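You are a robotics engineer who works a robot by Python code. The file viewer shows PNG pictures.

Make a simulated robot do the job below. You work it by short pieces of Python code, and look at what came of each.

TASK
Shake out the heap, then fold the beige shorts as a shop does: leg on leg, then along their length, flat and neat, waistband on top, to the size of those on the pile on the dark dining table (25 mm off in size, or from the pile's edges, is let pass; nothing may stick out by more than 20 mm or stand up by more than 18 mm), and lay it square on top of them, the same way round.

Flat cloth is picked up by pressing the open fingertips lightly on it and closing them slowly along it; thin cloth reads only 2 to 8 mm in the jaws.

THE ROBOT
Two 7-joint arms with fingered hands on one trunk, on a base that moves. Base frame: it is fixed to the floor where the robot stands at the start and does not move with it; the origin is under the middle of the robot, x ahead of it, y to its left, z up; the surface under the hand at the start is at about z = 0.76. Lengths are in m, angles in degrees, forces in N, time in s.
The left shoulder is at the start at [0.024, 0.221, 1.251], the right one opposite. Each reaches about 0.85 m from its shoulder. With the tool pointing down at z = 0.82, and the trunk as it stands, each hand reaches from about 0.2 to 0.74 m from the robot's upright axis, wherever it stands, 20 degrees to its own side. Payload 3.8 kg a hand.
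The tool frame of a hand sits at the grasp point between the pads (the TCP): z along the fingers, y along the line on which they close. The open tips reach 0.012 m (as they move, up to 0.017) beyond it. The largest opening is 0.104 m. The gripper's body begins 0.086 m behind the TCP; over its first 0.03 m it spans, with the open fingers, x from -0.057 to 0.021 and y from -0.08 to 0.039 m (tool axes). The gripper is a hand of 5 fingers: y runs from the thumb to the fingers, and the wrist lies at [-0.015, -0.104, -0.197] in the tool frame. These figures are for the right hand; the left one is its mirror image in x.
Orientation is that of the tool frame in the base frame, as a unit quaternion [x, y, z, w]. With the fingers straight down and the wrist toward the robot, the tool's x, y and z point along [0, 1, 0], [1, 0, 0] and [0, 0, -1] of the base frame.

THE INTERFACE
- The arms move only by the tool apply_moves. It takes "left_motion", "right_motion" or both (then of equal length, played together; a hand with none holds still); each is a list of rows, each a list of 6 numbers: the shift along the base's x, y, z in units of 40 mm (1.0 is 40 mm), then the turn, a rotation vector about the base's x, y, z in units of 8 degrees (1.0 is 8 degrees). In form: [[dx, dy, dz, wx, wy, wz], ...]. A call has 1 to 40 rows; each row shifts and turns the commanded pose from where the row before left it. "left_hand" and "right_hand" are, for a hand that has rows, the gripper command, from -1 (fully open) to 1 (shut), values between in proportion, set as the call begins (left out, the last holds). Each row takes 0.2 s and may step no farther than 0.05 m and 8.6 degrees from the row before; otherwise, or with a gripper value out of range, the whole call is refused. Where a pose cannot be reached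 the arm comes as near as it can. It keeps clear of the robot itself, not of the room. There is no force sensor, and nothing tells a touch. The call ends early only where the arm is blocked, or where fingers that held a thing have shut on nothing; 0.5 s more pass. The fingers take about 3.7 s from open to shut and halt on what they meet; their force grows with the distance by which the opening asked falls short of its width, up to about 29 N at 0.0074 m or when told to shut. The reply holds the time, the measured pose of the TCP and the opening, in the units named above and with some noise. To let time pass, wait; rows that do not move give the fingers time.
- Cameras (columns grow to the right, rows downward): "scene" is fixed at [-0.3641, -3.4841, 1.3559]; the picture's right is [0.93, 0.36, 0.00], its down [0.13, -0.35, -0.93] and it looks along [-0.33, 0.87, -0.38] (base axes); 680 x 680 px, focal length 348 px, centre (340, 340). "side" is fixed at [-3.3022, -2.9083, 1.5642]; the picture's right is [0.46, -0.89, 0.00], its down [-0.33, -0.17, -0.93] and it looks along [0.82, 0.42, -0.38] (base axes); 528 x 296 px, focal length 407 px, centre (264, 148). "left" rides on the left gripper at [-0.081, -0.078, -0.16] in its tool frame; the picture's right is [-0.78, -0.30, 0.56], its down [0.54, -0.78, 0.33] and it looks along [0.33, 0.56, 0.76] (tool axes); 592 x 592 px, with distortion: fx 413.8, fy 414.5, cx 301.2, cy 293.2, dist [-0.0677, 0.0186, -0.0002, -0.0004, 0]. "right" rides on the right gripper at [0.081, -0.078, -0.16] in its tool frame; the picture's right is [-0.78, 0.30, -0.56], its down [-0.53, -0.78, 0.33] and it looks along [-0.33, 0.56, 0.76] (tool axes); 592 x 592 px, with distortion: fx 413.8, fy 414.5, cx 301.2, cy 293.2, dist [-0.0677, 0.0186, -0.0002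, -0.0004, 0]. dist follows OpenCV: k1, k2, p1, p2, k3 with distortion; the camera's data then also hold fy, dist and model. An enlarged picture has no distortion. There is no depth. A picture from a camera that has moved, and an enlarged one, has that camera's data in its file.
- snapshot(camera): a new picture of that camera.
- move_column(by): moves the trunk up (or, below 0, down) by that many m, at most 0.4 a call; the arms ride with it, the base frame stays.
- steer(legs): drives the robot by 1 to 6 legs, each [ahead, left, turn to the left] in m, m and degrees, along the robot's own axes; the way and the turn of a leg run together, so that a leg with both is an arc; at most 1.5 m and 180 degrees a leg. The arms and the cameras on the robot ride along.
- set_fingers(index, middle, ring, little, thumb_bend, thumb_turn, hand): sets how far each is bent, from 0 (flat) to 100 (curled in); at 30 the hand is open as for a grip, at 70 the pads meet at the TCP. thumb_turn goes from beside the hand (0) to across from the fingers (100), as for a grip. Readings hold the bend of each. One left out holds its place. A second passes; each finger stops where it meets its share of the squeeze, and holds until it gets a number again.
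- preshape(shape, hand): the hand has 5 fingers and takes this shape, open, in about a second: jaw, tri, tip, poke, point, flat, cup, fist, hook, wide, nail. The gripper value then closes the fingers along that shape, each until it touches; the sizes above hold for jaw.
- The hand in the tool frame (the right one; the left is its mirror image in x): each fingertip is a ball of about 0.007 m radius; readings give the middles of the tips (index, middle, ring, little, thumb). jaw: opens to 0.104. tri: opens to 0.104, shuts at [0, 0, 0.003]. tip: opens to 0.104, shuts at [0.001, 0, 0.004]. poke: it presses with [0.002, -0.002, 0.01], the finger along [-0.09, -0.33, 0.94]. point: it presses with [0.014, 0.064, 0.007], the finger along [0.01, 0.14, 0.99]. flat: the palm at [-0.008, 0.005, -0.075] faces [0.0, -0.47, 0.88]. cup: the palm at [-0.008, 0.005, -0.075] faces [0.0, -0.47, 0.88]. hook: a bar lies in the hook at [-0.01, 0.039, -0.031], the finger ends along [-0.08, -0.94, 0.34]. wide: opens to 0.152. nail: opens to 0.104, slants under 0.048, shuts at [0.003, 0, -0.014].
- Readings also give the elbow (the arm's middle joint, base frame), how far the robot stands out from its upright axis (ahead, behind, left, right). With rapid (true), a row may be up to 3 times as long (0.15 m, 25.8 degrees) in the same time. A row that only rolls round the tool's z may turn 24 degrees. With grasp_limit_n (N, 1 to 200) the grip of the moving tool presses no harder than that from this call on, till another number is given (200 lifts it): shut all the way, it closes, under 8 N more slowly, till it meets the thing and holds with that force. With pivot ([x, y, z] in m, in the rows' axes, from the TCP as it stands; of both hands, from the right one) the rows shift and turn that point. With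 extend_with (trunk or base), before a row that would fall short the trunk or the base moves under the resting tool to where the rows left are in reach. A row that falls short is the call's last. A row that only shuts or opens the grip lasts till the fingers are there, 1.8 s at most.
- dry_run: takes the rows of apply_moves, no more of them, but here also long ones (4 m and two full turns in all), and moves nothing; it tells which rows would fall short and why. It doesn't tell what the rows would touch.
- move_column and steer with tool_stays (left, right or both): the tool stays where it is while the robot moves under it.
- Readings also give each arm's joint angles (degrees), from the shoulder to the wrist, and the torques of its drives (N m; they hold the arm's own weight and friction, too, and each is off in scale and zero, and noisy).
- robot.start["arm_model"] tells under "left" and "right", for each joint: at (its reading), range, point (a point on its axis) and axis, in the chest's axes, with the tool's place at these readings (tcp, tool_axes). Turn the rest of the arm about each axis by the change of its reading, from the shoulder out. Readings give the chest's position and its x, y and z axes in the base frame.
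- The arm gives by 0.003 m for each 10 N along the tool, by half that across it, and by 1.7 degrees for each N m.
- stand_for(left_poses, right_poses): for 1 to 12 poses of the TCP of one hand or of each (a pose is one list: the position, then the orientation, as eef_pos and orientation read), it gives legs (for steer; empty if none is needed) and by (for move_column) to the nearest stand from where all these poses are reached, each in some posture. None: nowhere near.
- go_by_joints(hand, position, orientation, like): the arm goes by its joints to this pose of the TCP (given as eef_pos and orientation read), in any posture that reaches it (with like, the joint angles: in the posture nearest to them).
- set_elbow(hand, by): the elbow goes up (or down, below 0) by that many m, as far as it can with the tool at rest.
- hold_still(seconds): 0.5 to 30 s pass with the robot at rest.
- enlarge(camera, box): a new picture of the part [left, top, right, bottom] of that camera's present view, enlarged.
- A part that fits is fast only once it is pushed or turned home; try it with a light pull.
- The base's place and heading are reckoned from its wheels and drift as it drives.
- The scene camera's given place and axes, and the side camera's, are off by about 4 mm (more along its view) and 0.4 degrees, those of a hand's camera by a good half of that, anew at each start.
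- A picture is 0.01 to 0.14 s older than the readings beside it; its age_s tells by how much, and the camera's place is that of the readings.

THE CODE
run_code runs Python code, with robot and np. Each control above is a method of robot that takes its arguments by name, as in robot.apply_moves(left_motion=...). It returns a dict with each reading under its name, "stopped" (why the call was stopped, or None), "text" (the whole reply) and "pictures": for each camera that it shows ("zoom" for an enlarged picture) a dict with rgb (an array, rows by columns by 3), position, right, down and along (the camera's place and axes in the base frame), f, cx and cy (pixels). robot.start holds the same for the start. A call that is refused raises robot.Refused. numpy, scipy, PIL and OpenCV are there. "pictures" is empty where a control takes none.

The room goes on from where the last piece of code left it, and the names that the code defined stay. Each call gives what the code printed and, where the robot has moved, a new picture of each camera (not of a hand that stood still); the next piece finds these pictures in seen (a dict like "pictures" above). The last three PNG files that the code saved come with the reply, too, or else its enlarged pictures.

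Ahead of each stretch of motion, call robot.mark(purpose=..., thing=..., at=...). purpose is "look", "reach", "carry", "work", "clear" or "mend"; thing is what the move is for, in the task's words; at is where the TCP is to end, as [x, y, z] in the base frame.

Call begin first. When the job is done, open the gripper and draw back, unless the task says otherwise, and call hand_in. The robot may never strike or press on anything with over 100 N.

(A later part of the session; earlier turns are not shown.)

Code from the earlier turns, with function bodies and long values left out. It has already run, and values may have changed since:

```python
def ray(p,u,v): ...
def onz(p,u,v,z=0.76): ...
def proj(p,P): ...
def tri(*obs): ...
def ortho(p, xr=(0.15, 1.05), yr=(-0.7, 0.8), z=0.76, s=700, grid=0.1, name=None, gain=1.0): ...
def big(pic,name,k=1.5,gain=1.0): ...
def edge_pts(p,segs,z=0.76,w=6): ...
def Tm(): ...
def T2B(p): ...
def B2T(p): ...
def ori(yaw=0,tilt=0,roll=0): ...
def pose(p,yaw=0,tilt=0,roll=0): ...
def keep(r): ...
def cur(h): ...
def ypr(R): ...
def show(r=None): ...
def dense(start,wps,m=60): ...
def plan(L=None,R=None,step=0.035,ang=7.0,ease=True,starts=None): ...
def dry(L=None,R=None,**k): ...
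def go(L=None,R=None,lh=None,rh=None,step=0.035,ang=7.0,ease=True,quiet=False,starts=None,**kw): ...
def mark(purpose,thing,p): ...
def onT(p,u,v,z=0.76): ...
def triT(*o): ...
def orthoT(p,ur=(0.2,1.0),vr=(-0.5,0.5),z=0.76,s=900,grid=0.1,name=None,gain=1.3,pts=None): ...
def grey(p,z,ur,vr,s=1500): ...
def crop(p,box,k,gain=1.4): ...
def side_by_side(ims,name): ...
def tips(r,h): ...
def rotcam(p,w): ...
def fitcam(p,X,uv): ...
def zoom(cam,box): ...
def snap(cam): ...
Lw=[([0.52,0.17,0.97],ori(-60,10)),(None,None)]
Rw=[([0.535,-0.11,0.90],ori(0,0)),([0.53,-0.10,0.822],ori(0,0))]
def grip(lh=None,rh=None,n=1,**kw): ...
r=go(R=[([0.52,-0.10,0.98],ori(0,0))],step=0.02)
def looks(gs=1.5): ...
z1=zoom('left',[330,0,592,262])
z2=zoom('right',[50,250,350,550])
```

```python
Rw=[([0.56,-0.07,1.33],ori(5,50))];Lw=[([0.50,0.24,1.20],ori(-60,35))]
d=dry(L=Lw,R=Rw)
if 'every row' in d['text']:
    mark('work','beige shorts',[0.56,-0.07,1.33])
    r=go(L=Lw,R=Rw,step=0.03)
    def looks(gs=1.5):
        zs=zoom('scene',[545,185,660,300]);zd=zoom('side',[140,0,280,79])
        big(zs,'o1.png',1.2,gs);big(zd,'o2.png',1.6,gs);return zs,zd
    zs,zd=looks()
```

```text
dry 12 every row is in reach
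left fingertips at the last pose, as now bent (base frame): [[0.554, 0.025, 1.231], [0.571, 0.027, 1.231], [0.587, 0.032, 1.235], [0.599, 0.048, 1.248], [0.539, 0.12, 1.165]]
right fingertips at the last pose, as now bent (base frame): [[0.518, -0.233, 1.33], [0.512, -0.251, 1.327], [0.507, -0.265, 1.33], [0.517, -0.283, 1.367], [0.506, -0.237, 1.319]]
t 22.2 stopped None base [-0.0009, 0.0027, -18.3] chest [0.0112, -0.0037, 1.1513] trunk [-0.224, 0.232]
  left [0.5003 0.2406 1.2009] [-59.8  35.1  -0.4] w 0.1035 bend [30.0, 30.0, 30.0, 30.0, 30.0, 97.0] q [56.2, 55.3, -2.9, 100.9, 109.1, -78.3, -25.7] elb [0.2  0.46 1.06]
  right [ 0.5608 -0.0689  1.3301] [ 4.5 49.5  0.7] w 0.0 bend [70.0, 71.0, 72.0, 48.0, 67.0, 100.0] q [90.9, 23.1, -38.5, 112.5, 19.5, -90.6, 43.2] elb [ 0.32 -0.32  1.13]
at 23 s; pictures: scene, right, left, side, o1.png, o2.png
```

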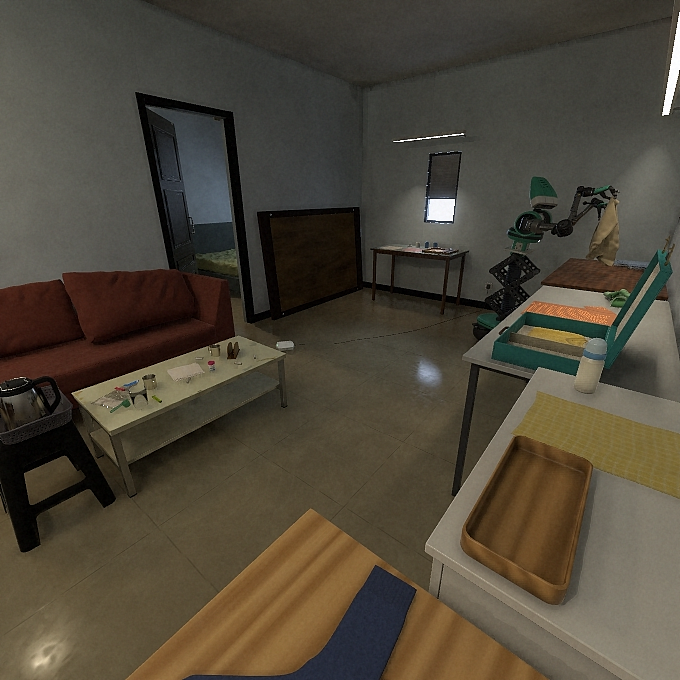

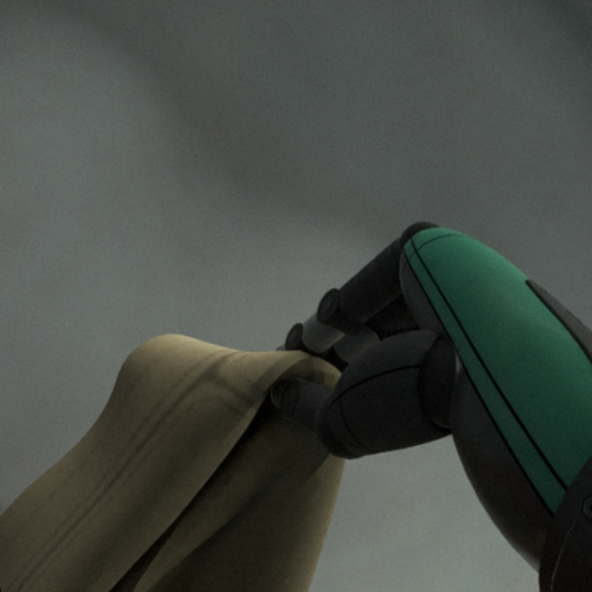

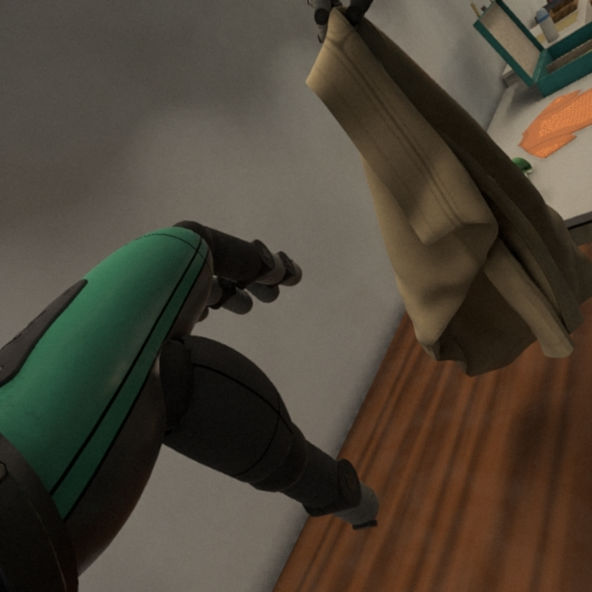

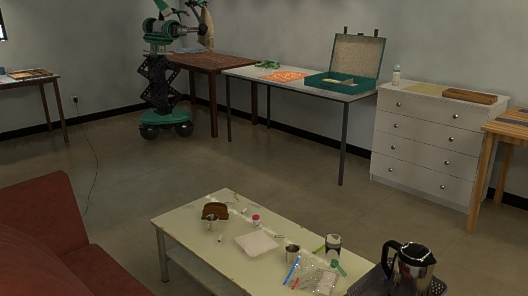

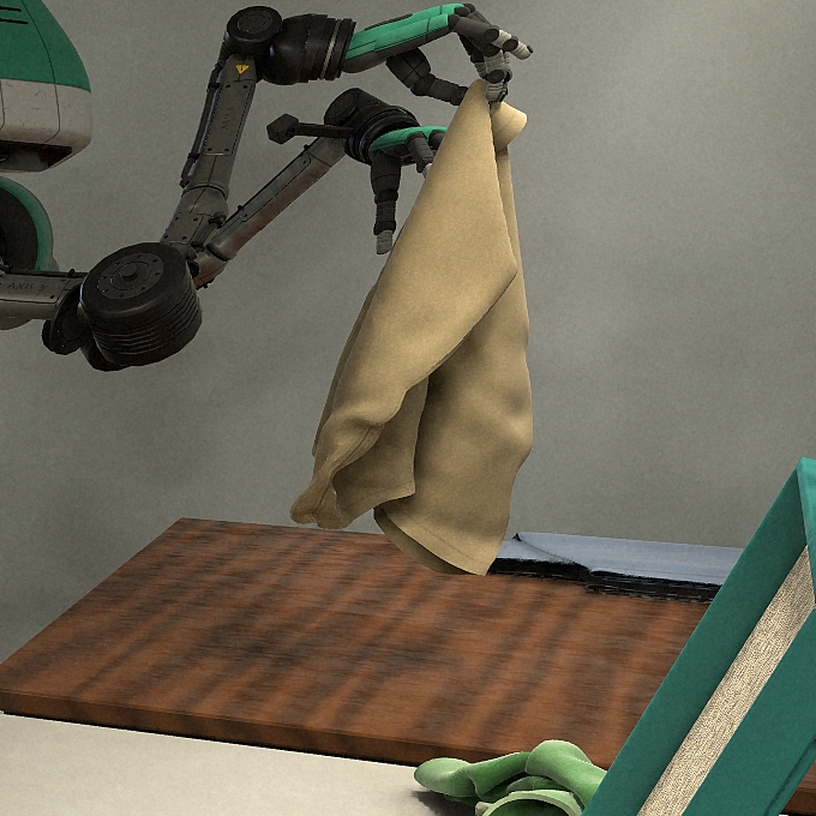

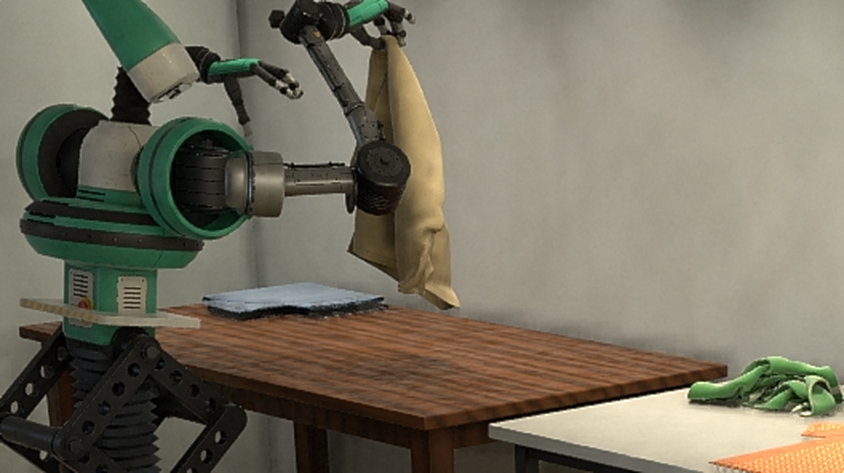

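```python
pl=snap('left');pr=snap('right')
z1=zoom('left',[290,60,592,390]);big(z1,'o1.png',1.7,1.7)
z2=zoom('scene',[580,192,630,242]);big(z2,'o2.png',1.2,1.5)
```

```text
at 27 s; pictures: o1.png, o2.png
```

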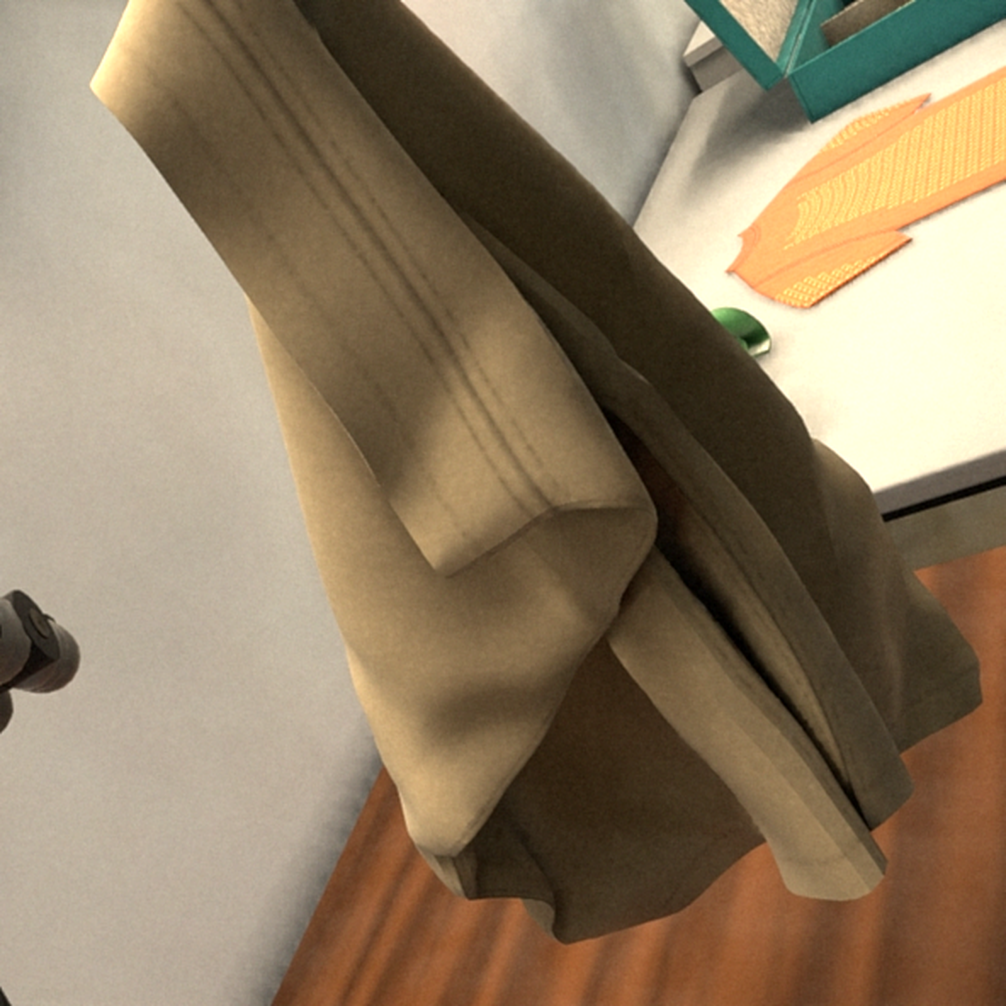

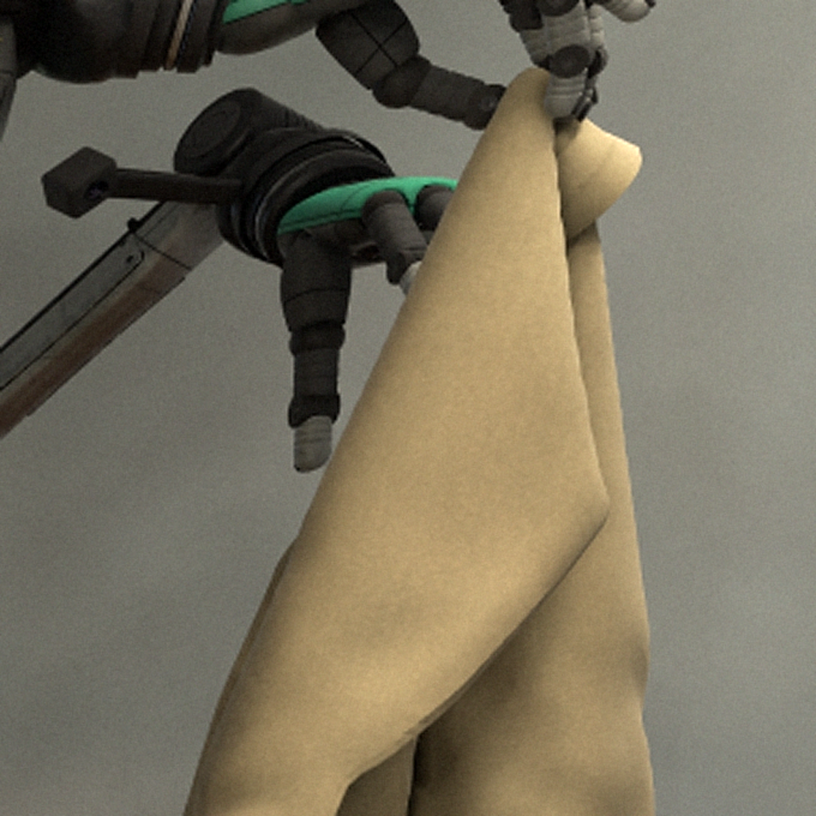

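```python
top,e=triT((z1,93/1.7,88/1.7),(z2,640/1.2,155/1.2));print(top,e)
print(triT((pl,335,47),(pr,226,362)))
def along(p,u,v,ds):
    o,d=ray(p,u,v);return np.array([B2T(o+d*s) for s in ds])
for X in along(z1,445/1.7,575/1.7,np.arange(0.26,0.42,0.02)): print(X.round(3),np.linalg.norm(X-top).round(3))
print('W1',onT(z2,607/1.2,505/1.2,1.13), [x.round(3) for x in along(z2,607/1.2,505/1.2,[3.25,3.3,3.35])])
Rw=[([0.54,-0.08,1.33],ori(70,50))];Lw=[([0.50,0.17,1.14],ori(-15,0,-90))]
d=dry(L=Lw,R=Rw)
```

```text
[ 0.5891 -0.0377  1.3104] [0.0003, 0.0003]
(array([ 0.546 , -0.0378,  1.3186]), [0.0026, 0.0026])
[0.479 0.132 1.185] 0.237
[0.489 0.116 1.178] 0.226
[0.499 0.101 1.17 ] 0.217
[0.509 0.085 1.162] 0.209
[0.518 0.069 1.154] 0.202
[0.528 0.054 1.146] 0.198
[0.538 0.038 1.138] 0.195
[0.548 0.023 1.13 ] 0.194
W1 [0.59284112 0.55300831 1.13      ] [array([ 0.617, -0.184,  1.172]), array([ 0.616, -0.134,  1.169]), array([ 0.614, -0.085,  1.166])]
dry 14 every row is in reach
left fingertips at the last pose, as now bent (base frame): [[0.574, -0.027, 1.146], [0.575, -0.028, 1.129], [0.578, -0.025, 1.112], [0.586, -0.008, 1.097], [0.477, 0.038, 1.139]]
right fingertips at the last pose, as now bent (base frame): [[0.486, -0.234, 1.33], [0.5, -0.246, 1.327], [0.51, -0.258, 1.33], [0.531, -0.256, 1.368], [0.485, -0.245, 1.32]]
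at 27 s; pictures: scene, side
```

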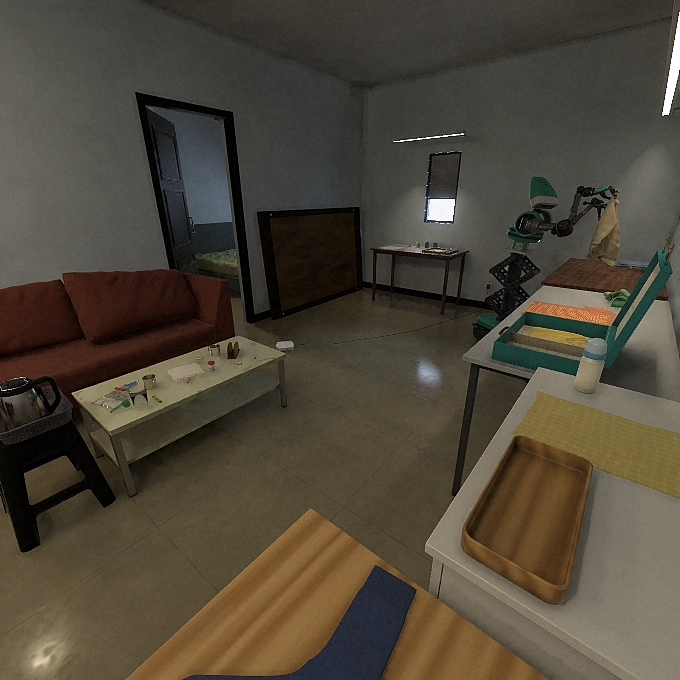

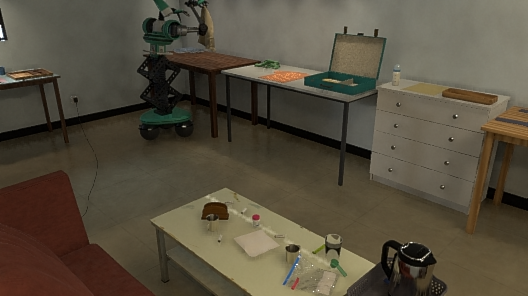

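```python
mark('reach','beige shorts',[0.50,0.10,1.14])
Rw=[([0.56,-0.07,1.33],ori(70,50))];Lw=[([0.50,0.11,1.14],ori(-15,0,-90))]
r=go(L=Lw,R=Rw,lh=-0.3,ang=6)
r=keep(robot.hold_still(seconds=1.0))
pl=snap('left')
zs=zoom('scene',[570,190,640,260]);big(zs,'o1.png',1.2,1.5)
zd=zoom('side',[165,0,245,45]);big(zd,'o2.png',1.6,1.5)
```

```text
t 31.1 stopped None base [-0.0009, 0.0027, -18.3] chest [0.0111, -0.0037, 1.1511] trunk [-0.224, 0.232]
  left [0.5004 0.1097 1.1391] [-15.2   0.2 -90. ] w 0.0678 bend [44.0, 44.0, 44.0, 44.0, 45.0, 99.0] q [35.4, 47.2, -11.9, 108.3, 119.6, -50.2, 39.0] elb [0.17 0.43 0.98]
  right [ 0.5592 -0.0711  1.3302] [70.3 50.3 -0.4] w 0.0 bend [69.0, 71.0, 72.0, 48.0, 67.0, 100.0] q [83.4, 22.5, -15.2, 81.7, 95.6, -73.2, -23.6] elb [ 0.32 -0.33  1.1 ]
at 34 s; pictures: scene, right, left, side, o1.png, o2.png
```

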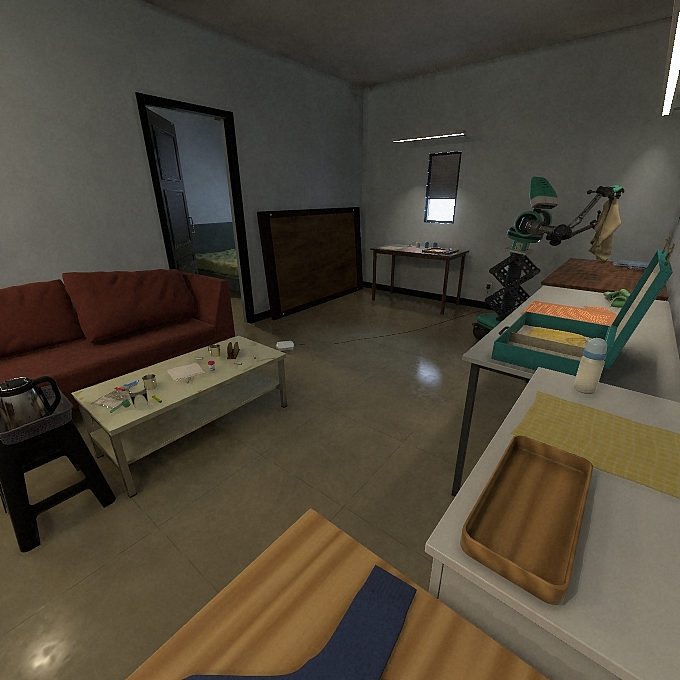

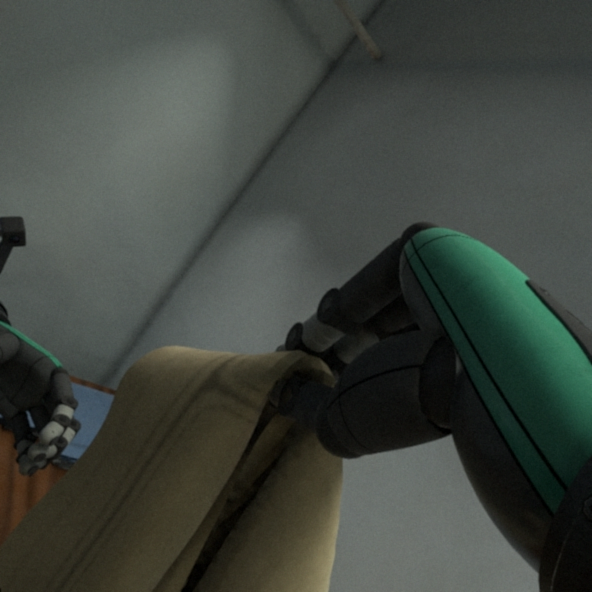

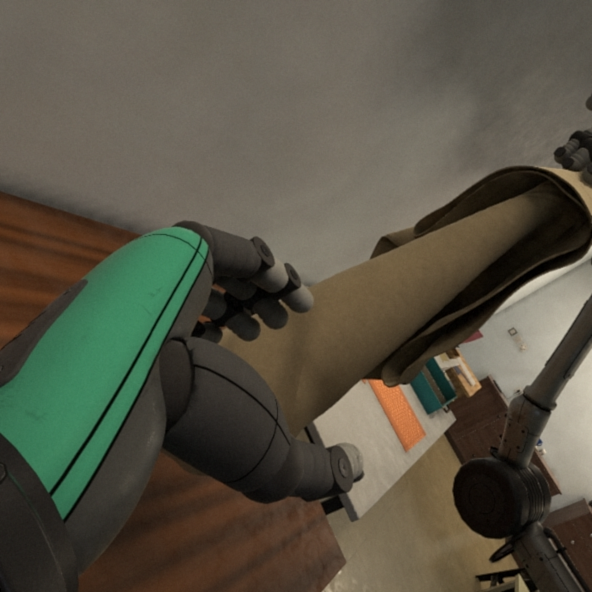

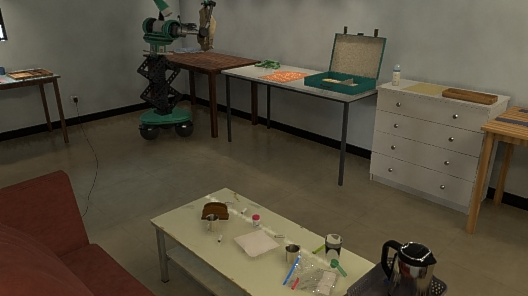

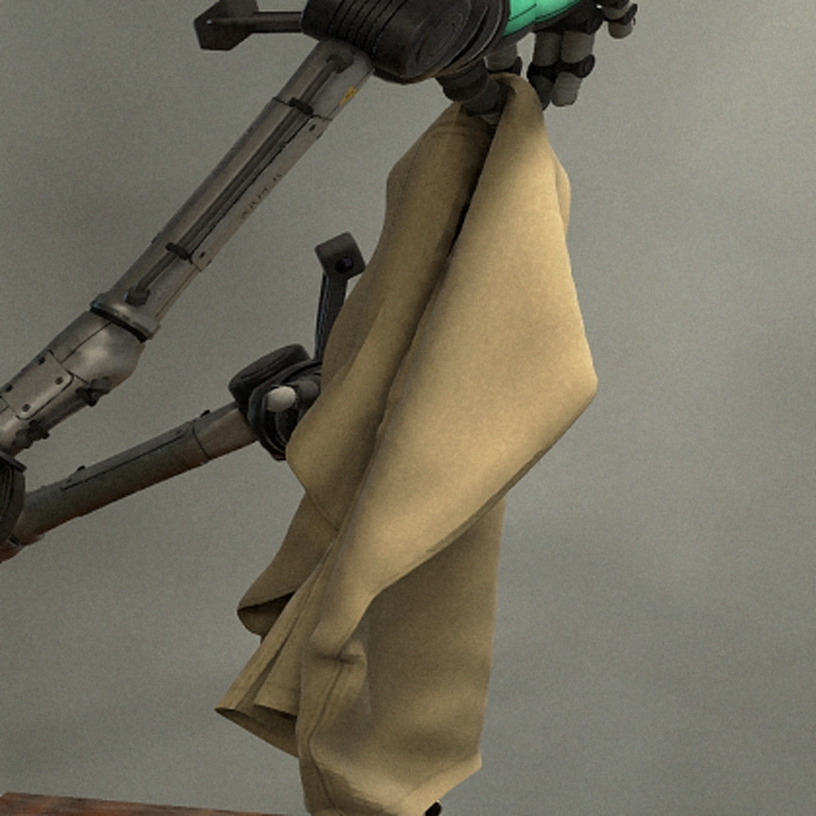

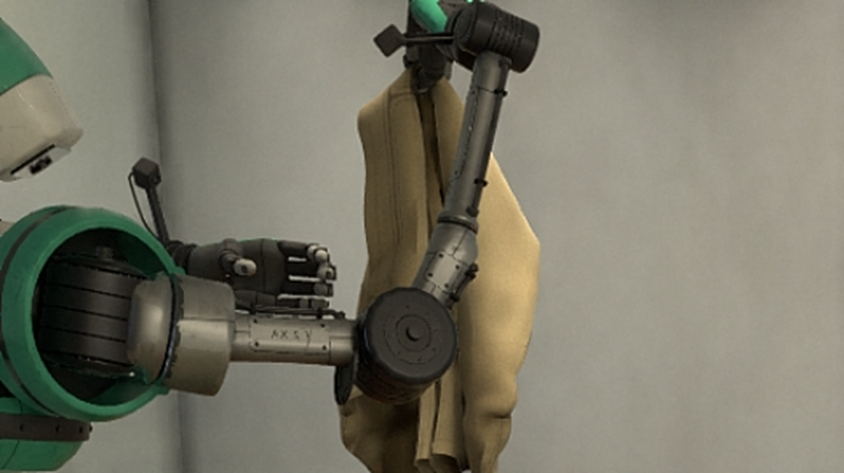

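```python
z1=zoom('left',[340,160,592,412]);big(z1,'o1.png',1.6,1.9)
zs=zoom('scene',[585,205,620,240]);big(zs,'o2.png',1.2,1.5)
for s in np.arange(0.26,0.40,0.02):
    X=along(pl,388,383,[s])[0];print(X.round(3),(proj(zs,T2B(X))*1.2).round(0),(proj(zd,T2B(X))*1.6).round(0))
```

```text
[0.483 0.033 1.149] [293. 430.] [313. 262.]
[0.484 0.014 1.144] [288. 448.] [325. 269.]
[ 0.485 -0.005  1.138] [283. 465.] [338. 275.]
[ 0.487 -0.024  1.133] [279. 483.] [350. 282.]
[ 0.488 -0.043  1.127] [274. 501.] [363. 289.]
[ 0.489 -0.062  1.122] [269. 519.] [375. 295.]
[ 0.491 -0.082  1.116] [265. 537.] [388. 302.]
[ 0.492 -0.101  1.111] [260. 556.] [401. 309.]
at 38 s; pictures: o1.png, o2.png
```

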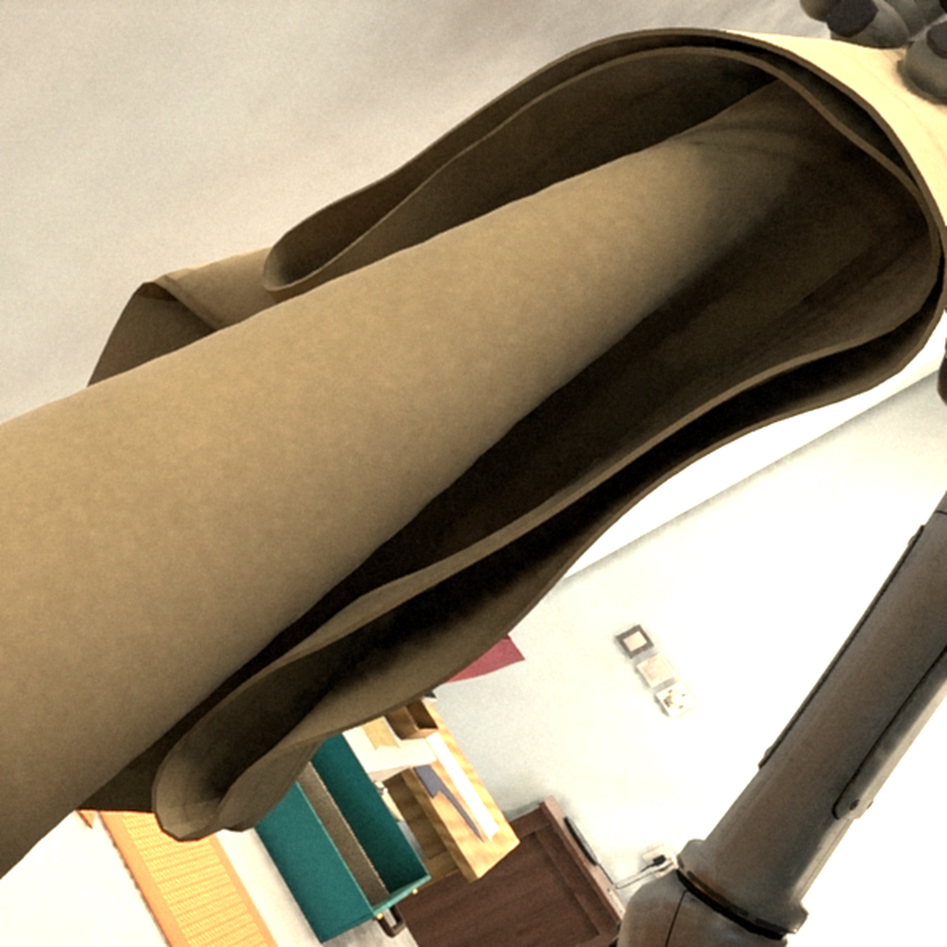

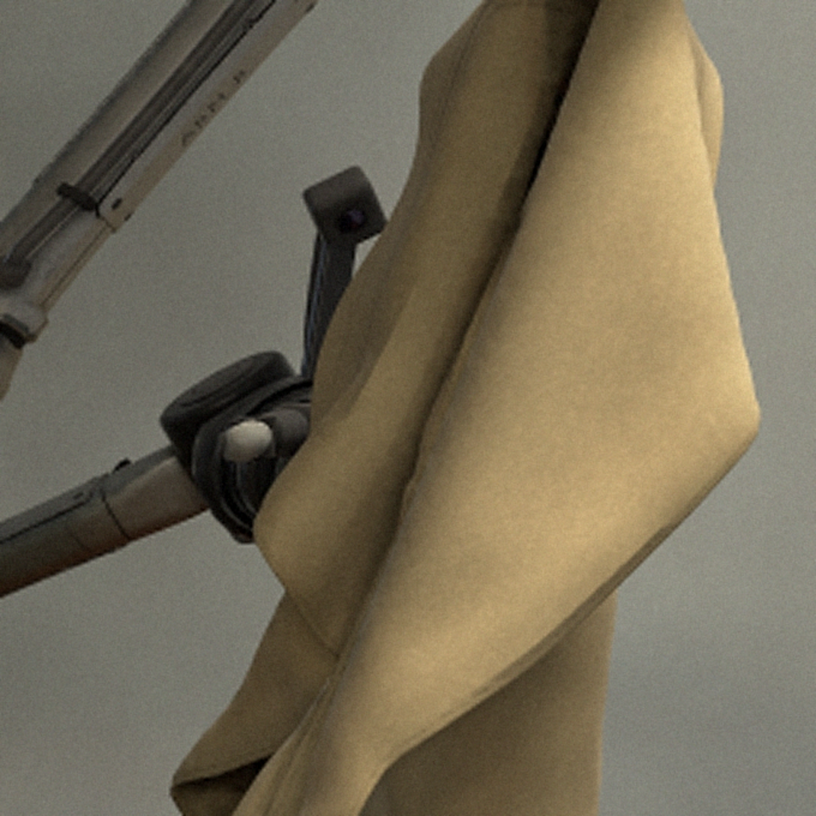

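```python
def onplane(p,u,v,axis,val):
    o,d=ray(p,u,v);o=B2T(o);d=d@Tm();return o+d*(val-o[axis])/d[axis]
for uv in[(185,838),(165,770),(290,745),(260,680),(390,715),(350,605),(520,610),(500,535)]:
    print(uv,onplane(z1,uv[0]/1.6,uv[1]/1.6,1,-0.043).round(3))
print('cone near side',[onplane(z1,uv[0]/1.6,uv[1]/1.6,1,0.0).round(3) for uv in[(160,750),(350,575),(0,865)]])
mark('reach','beige shorts',[0.492,-0.065,1.15])
Lw=[([0.468,0.01,1.15],ori(15,0,-90))]
d=dry(L=Lw)
r=go(L=Lw,lh=0.05,step=0.025,ang=6)
pl=snap('left');z1=zoom('left',[220,220,480,480]);big(z1,'o1.png',1.4,1.9)
zs=zoom('scene',[585,205,620,240]);big(zs,'o2.png',1.0,1.5)
```

```text
(185, 838) [ 0.485 -0.043  1.128]
(165, 770) [ 0.499 -0.043  1.132]
(290, 745) [ 0.491 -0.043  1.158]
(260, 680) [ 0.506 -0.043  1.16 ]
(390, 715) [ 0.487 -0.043  1.179]
(350, 605) [ 0.51  -0.043  1.184]
(520, 610) [ 0.492 -0.043  1.212]
(500, 535) [ 0.507 -0.043  1.217]
cone near side [array([0.498, 0.   , 1.145]), array([0.509, 0.   , 1.192]), array([0.495, 0.   , 1.104])]
dry 6 every row is in reach
left fingertips at the last pose, as now bent (base frame): [[0.488, -0.141, 1.156], [0.488, -0.141, 1.139], [0.489, -0.137, 1.123], [0.491, -0.124, 1.107], [0.405, -0.135, 1.15]]
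t 40.1 stopped None base [-0.0009, 0.0027, -18.3] chest [0.0111, -0.0037, 1.1511] trunk [-0.224, 0.232]
  left [0.4675 0.0102 1.1499] [ 14.9  -0.2 -89.8] w 0.0489 bend [51.0, 51.0, 51.0, 50.0, 50.0, 100.0] q [30.0, 37.7, -22.6, 140.6, 27.6, -45.7, 114.9] elb [0.17 0.39 0.93]
  right [ 0.5597 -0.0713  1.3303] [70.2 50.3 -0.3] w 0.0 bend [69.0, 71.0, 72.0, 48.0, 67.0, 100.0] q [83.5, 22.4, -15.3, 81.6, 95.5, -73.2, -23.6] elb [ 0.32 -0.33  1.1 ]
at 42 s; pictures: scene, left, side, o1.png, o2.png
```

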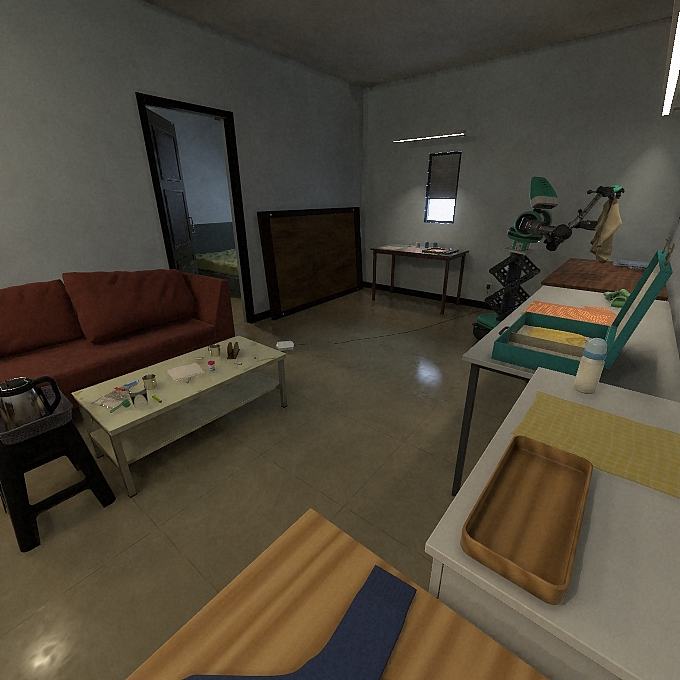

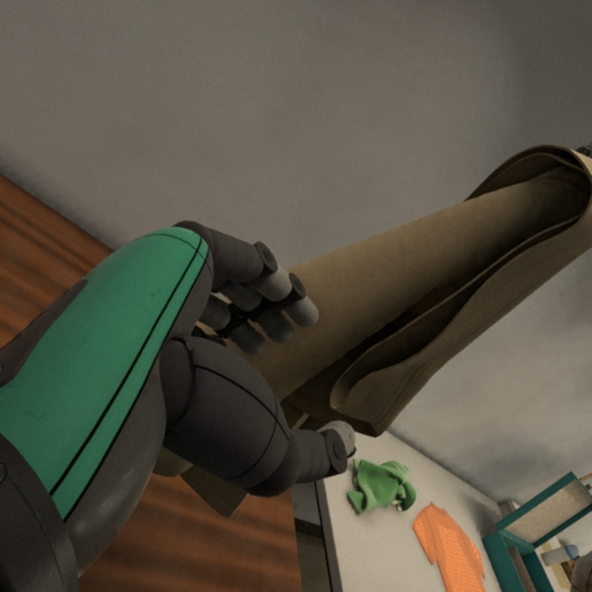

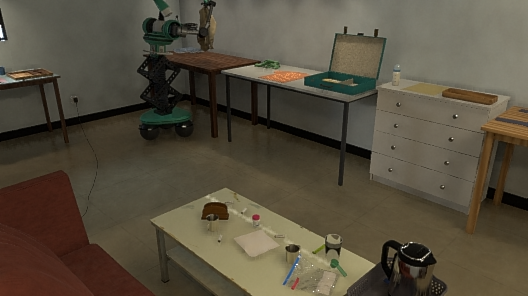

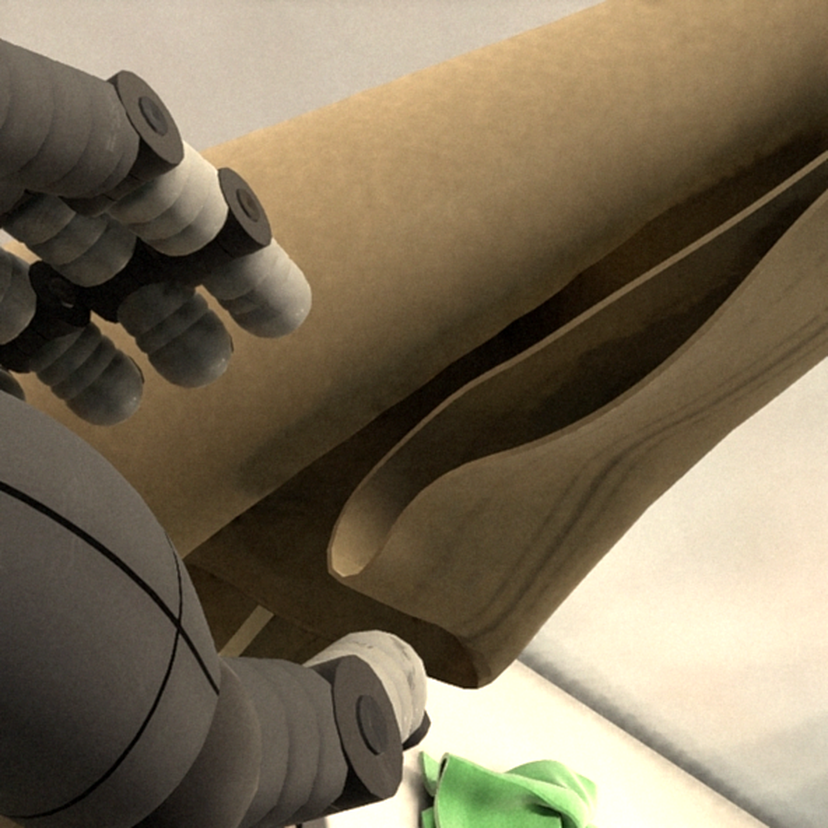

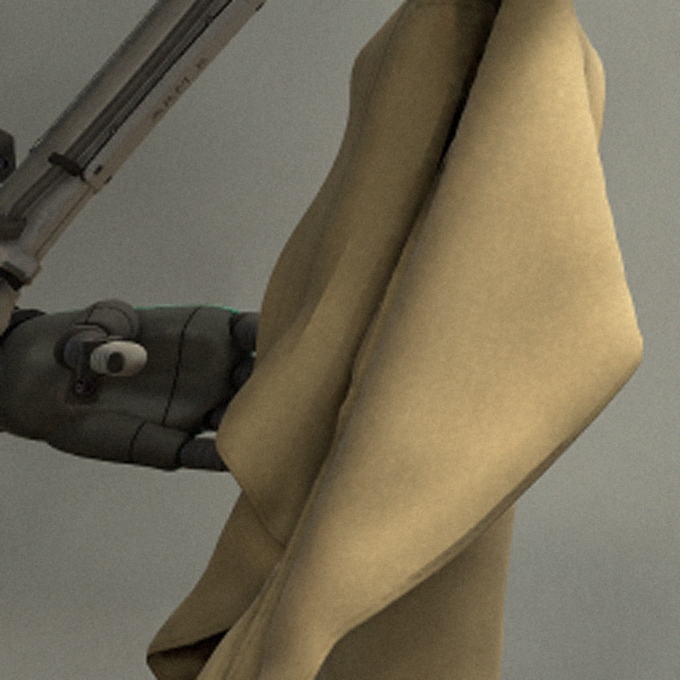

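```python
for vv in(-0.03,-0.043,-0.055): print(onplane(z1,345/1.4,576/1.4,1,vv).round(3),onplane(z1,480/1.4,465/1.4,1,vv).round(3),onplane(z1,450/1.4,395/1.4,1,vv).round(3))
Lw=[([0.495,-0.068,1.152],ori(8,0,-90))]
d=dry(L=Lw)
```

```text
[ 0.472 -0.03   1.136] [ 0.479 -0.03   1.166] [ 0.495 -0.03   1.165]
[ 0.481 -0.043  1.129] [ 0.488 -0.043  1.161] [ 0.506 -0.043  1.16 ]
[ 0.49  -0.055  1.122] [ 0.497 -0.055  1.157] [ 0.516 -0.055  1.155]
dry 3 every row is in reach
left fingertips at the last pose, as now bent (base frame): [[0.48, -0.227, 1.159], [0.48, -0.227, 1.142], [0.482, -0.223, 1.126], [0.486, -0.212, 1.11], [0.417, -0.215, 1.152]]
at 43 s; pictures: scene, side
```

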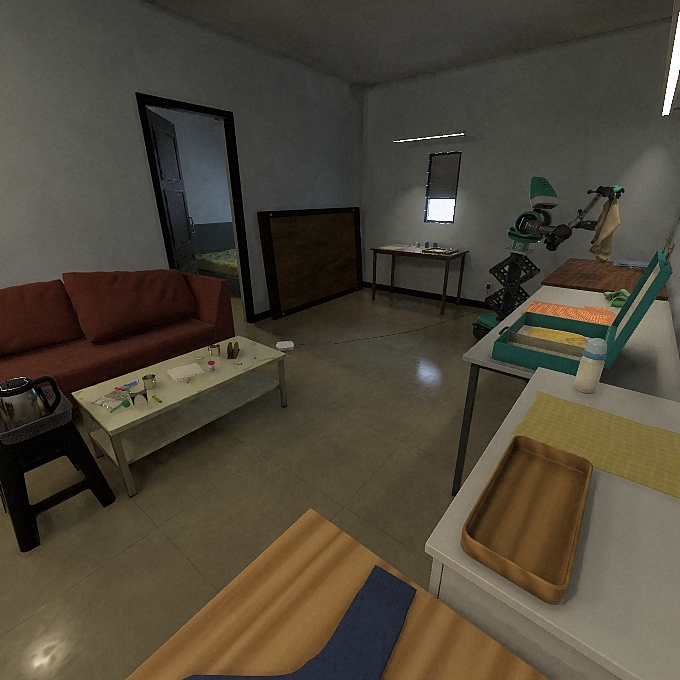

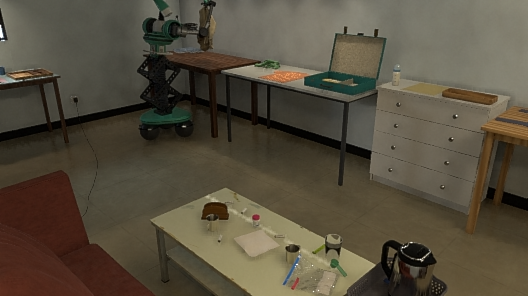

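```python
mark('reach','beige shorts',[0.495,-0.072,1.152])
r=go(L=[([0.492,-0.03,1.152],ori(12,0,-90)),([0.495,-0.072,1.152],ori(8,0,-90))],step=0.02)
z0=zoom('left',[220,220,480,480])
r=grip(lh=1,n=4);show();print(r['left_fingertips'])
z1=zoom('left',[220,220,480,480])
side_by_side([crop(z0,(0,0,592,592),1,1.9),crop(z1,(0,0,592,592),1,1.9)],'o1.png')
```

```text
t 44.7 stopped None base [-0.0009, 0.0027, -18.3] chest [0.0109, -0.0037, 1.1515] trunk [-0.224, 0.232]
  left [ 0.4954 -0.0724  1.1517] [  8.2   0.2 -90. ] w 0.0489 bend [51.0, 51.0, 51.0, 50.0, 50.0, 100.0] q [42.6, 25.8, -35.4, 127.0, 26.9, -43.8, 110.6] elb [0.23 0.33 0.94]
  right [ 0.5597 -0.0714  1.3302] [70.2 50.3 -0.3] w 0.0 bend [69.0, 71.0, 72.0, 48.0, 67.0, 100.0] q [83.4, 22.5, -15.3, 81.6, 95.5, -73.2, -23.6] elb [ 0.32 -0.33  1.1 ]
t 49.0 stopped None base [-0.0009, 0.0027, -18.3] chest [0.011, -0.0038, 1.1515] trunk [-0.224, 0.232]
  left [ 0.4948 -0.0722  1.1523] [  8.2   0.2 -90. ] w 0.0 bend [70.0, 71.0, 72.0, 72.0, 70.0, 100.0] q [42.6, 25.8, -35.3, 127.3, 26.9, -44.0, 110.7] elb [0.23 0.33 0.94]
  right [ 0.5598 -0.0715  1.3302] [70.1 50.2 -0.2] w 0.0 bend [69.0, 71.0, 72.0, 48.0, 67.0, 100.0] q [83.4, 22.5, -15.3, 81.6, 95.5, -73.1, -23.6] elb [ 0.32 -0.33  1.1 ]
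[[-0.007, 0.003, 0.0037], [0.0101, 0.0011, 0.0054], [0.027, 0.0004, 0.0006], [0.0419, 0.002, -0.0135], [-0.001, -0.01, 0.0036]]
at 50 s; pictures: scene, left, side, o1.png
```

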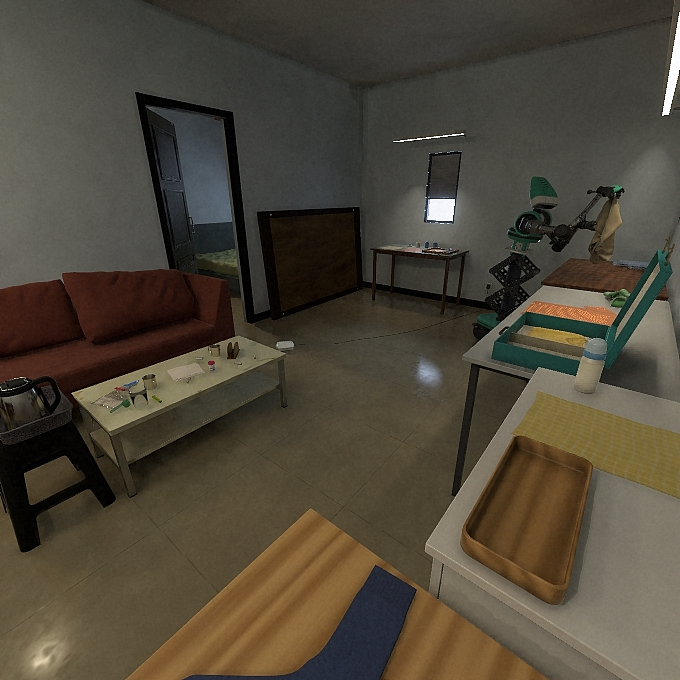

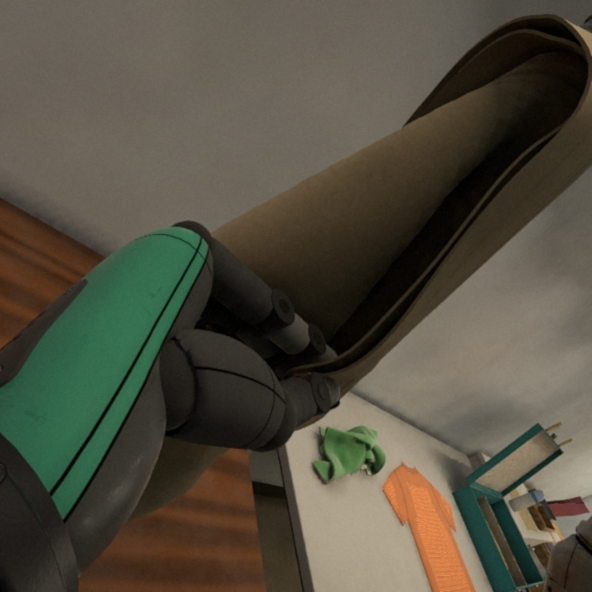

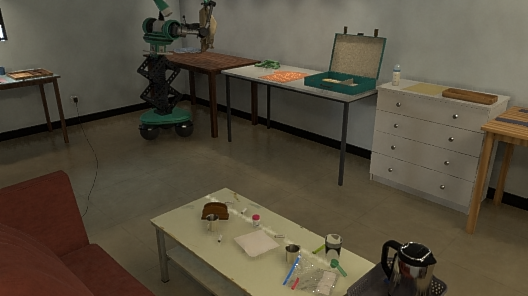

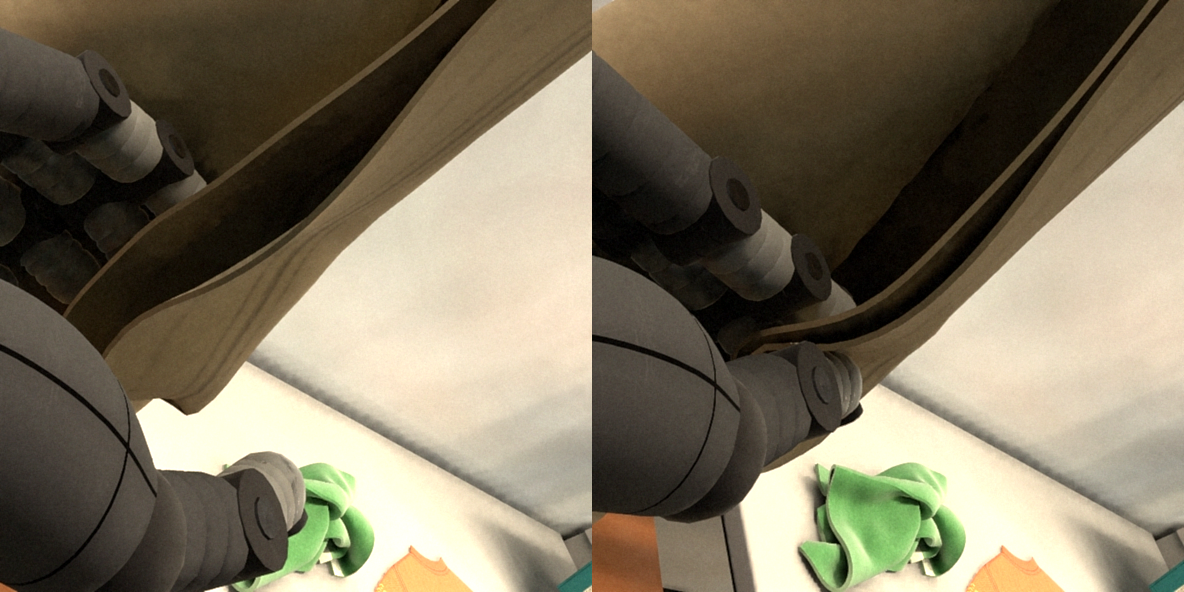

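```python
Lw=[([0.52,0.04,1.22],ori(-5,15,-65)),([0.55,0.07,1.40],ori(-15,45,-25))]
Rw=[([0.56,-0.08,1.32],ori(55,50)),([0.56,-0.06,1.29],ori(35,45,10))]
d=dry(L=Lw,R=Rw)
if 'every row' in d['text']:
    mark('work','beige shorts',[0.55,0.07,1.40])
    r=go(L=Lw,R=Rw,step=0.03,ang=6)
    zs,zd=looks()
```

```text
dry 12 every row is in reach
left fingertips at the last pose, as now bent (base frame): [[0.542, -0.111, 1.402], [0.554, -0.101, 1.395], [0.565, -0.087, 1.391], [0.574, -0.069, 1.397], [0.539, -0.102, 1.391]]
right fingertips at the last pose, as now bent (base frame): [[0.517, -0.219, 1.291], [0.521, -0.238, 1.286], [0.526, -0.252, 1.287], [0.549, -0.263, 1.321], [0.508, -0.228, 1.281]]
t 55.8 stopped None base [-0.0009, 0.0027, -18.3] chest [0.0108, -0.0036, 1.1523] trunk [-0.224, 0.232]
  left [0.55   0.0692 1.3994] [-14.6  44.6 -25.4] w 0.0 bend [69.0, 71.0, 72.0, 72.0, 70.0, 100.0] q [101.7, 38.7, -38.5, 98.7, 66.8, -64.6, 40.9] elb [0.29 0.39 1.19]
  right [ 0.5598 -0.0602  1.2904] [35.3 45.   9.9] w 0.0 bend [69.0, 71.0, 72.0, 48.0, 68.0, 100.0] q [77.0, 30.2, -23.1, 106.0, 64.0, -66.2, 16.2] elb [ 0.3  -0.36  1.08]
at 57 s; pictures: scene, right, left, side, o1.png, o2.png
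```

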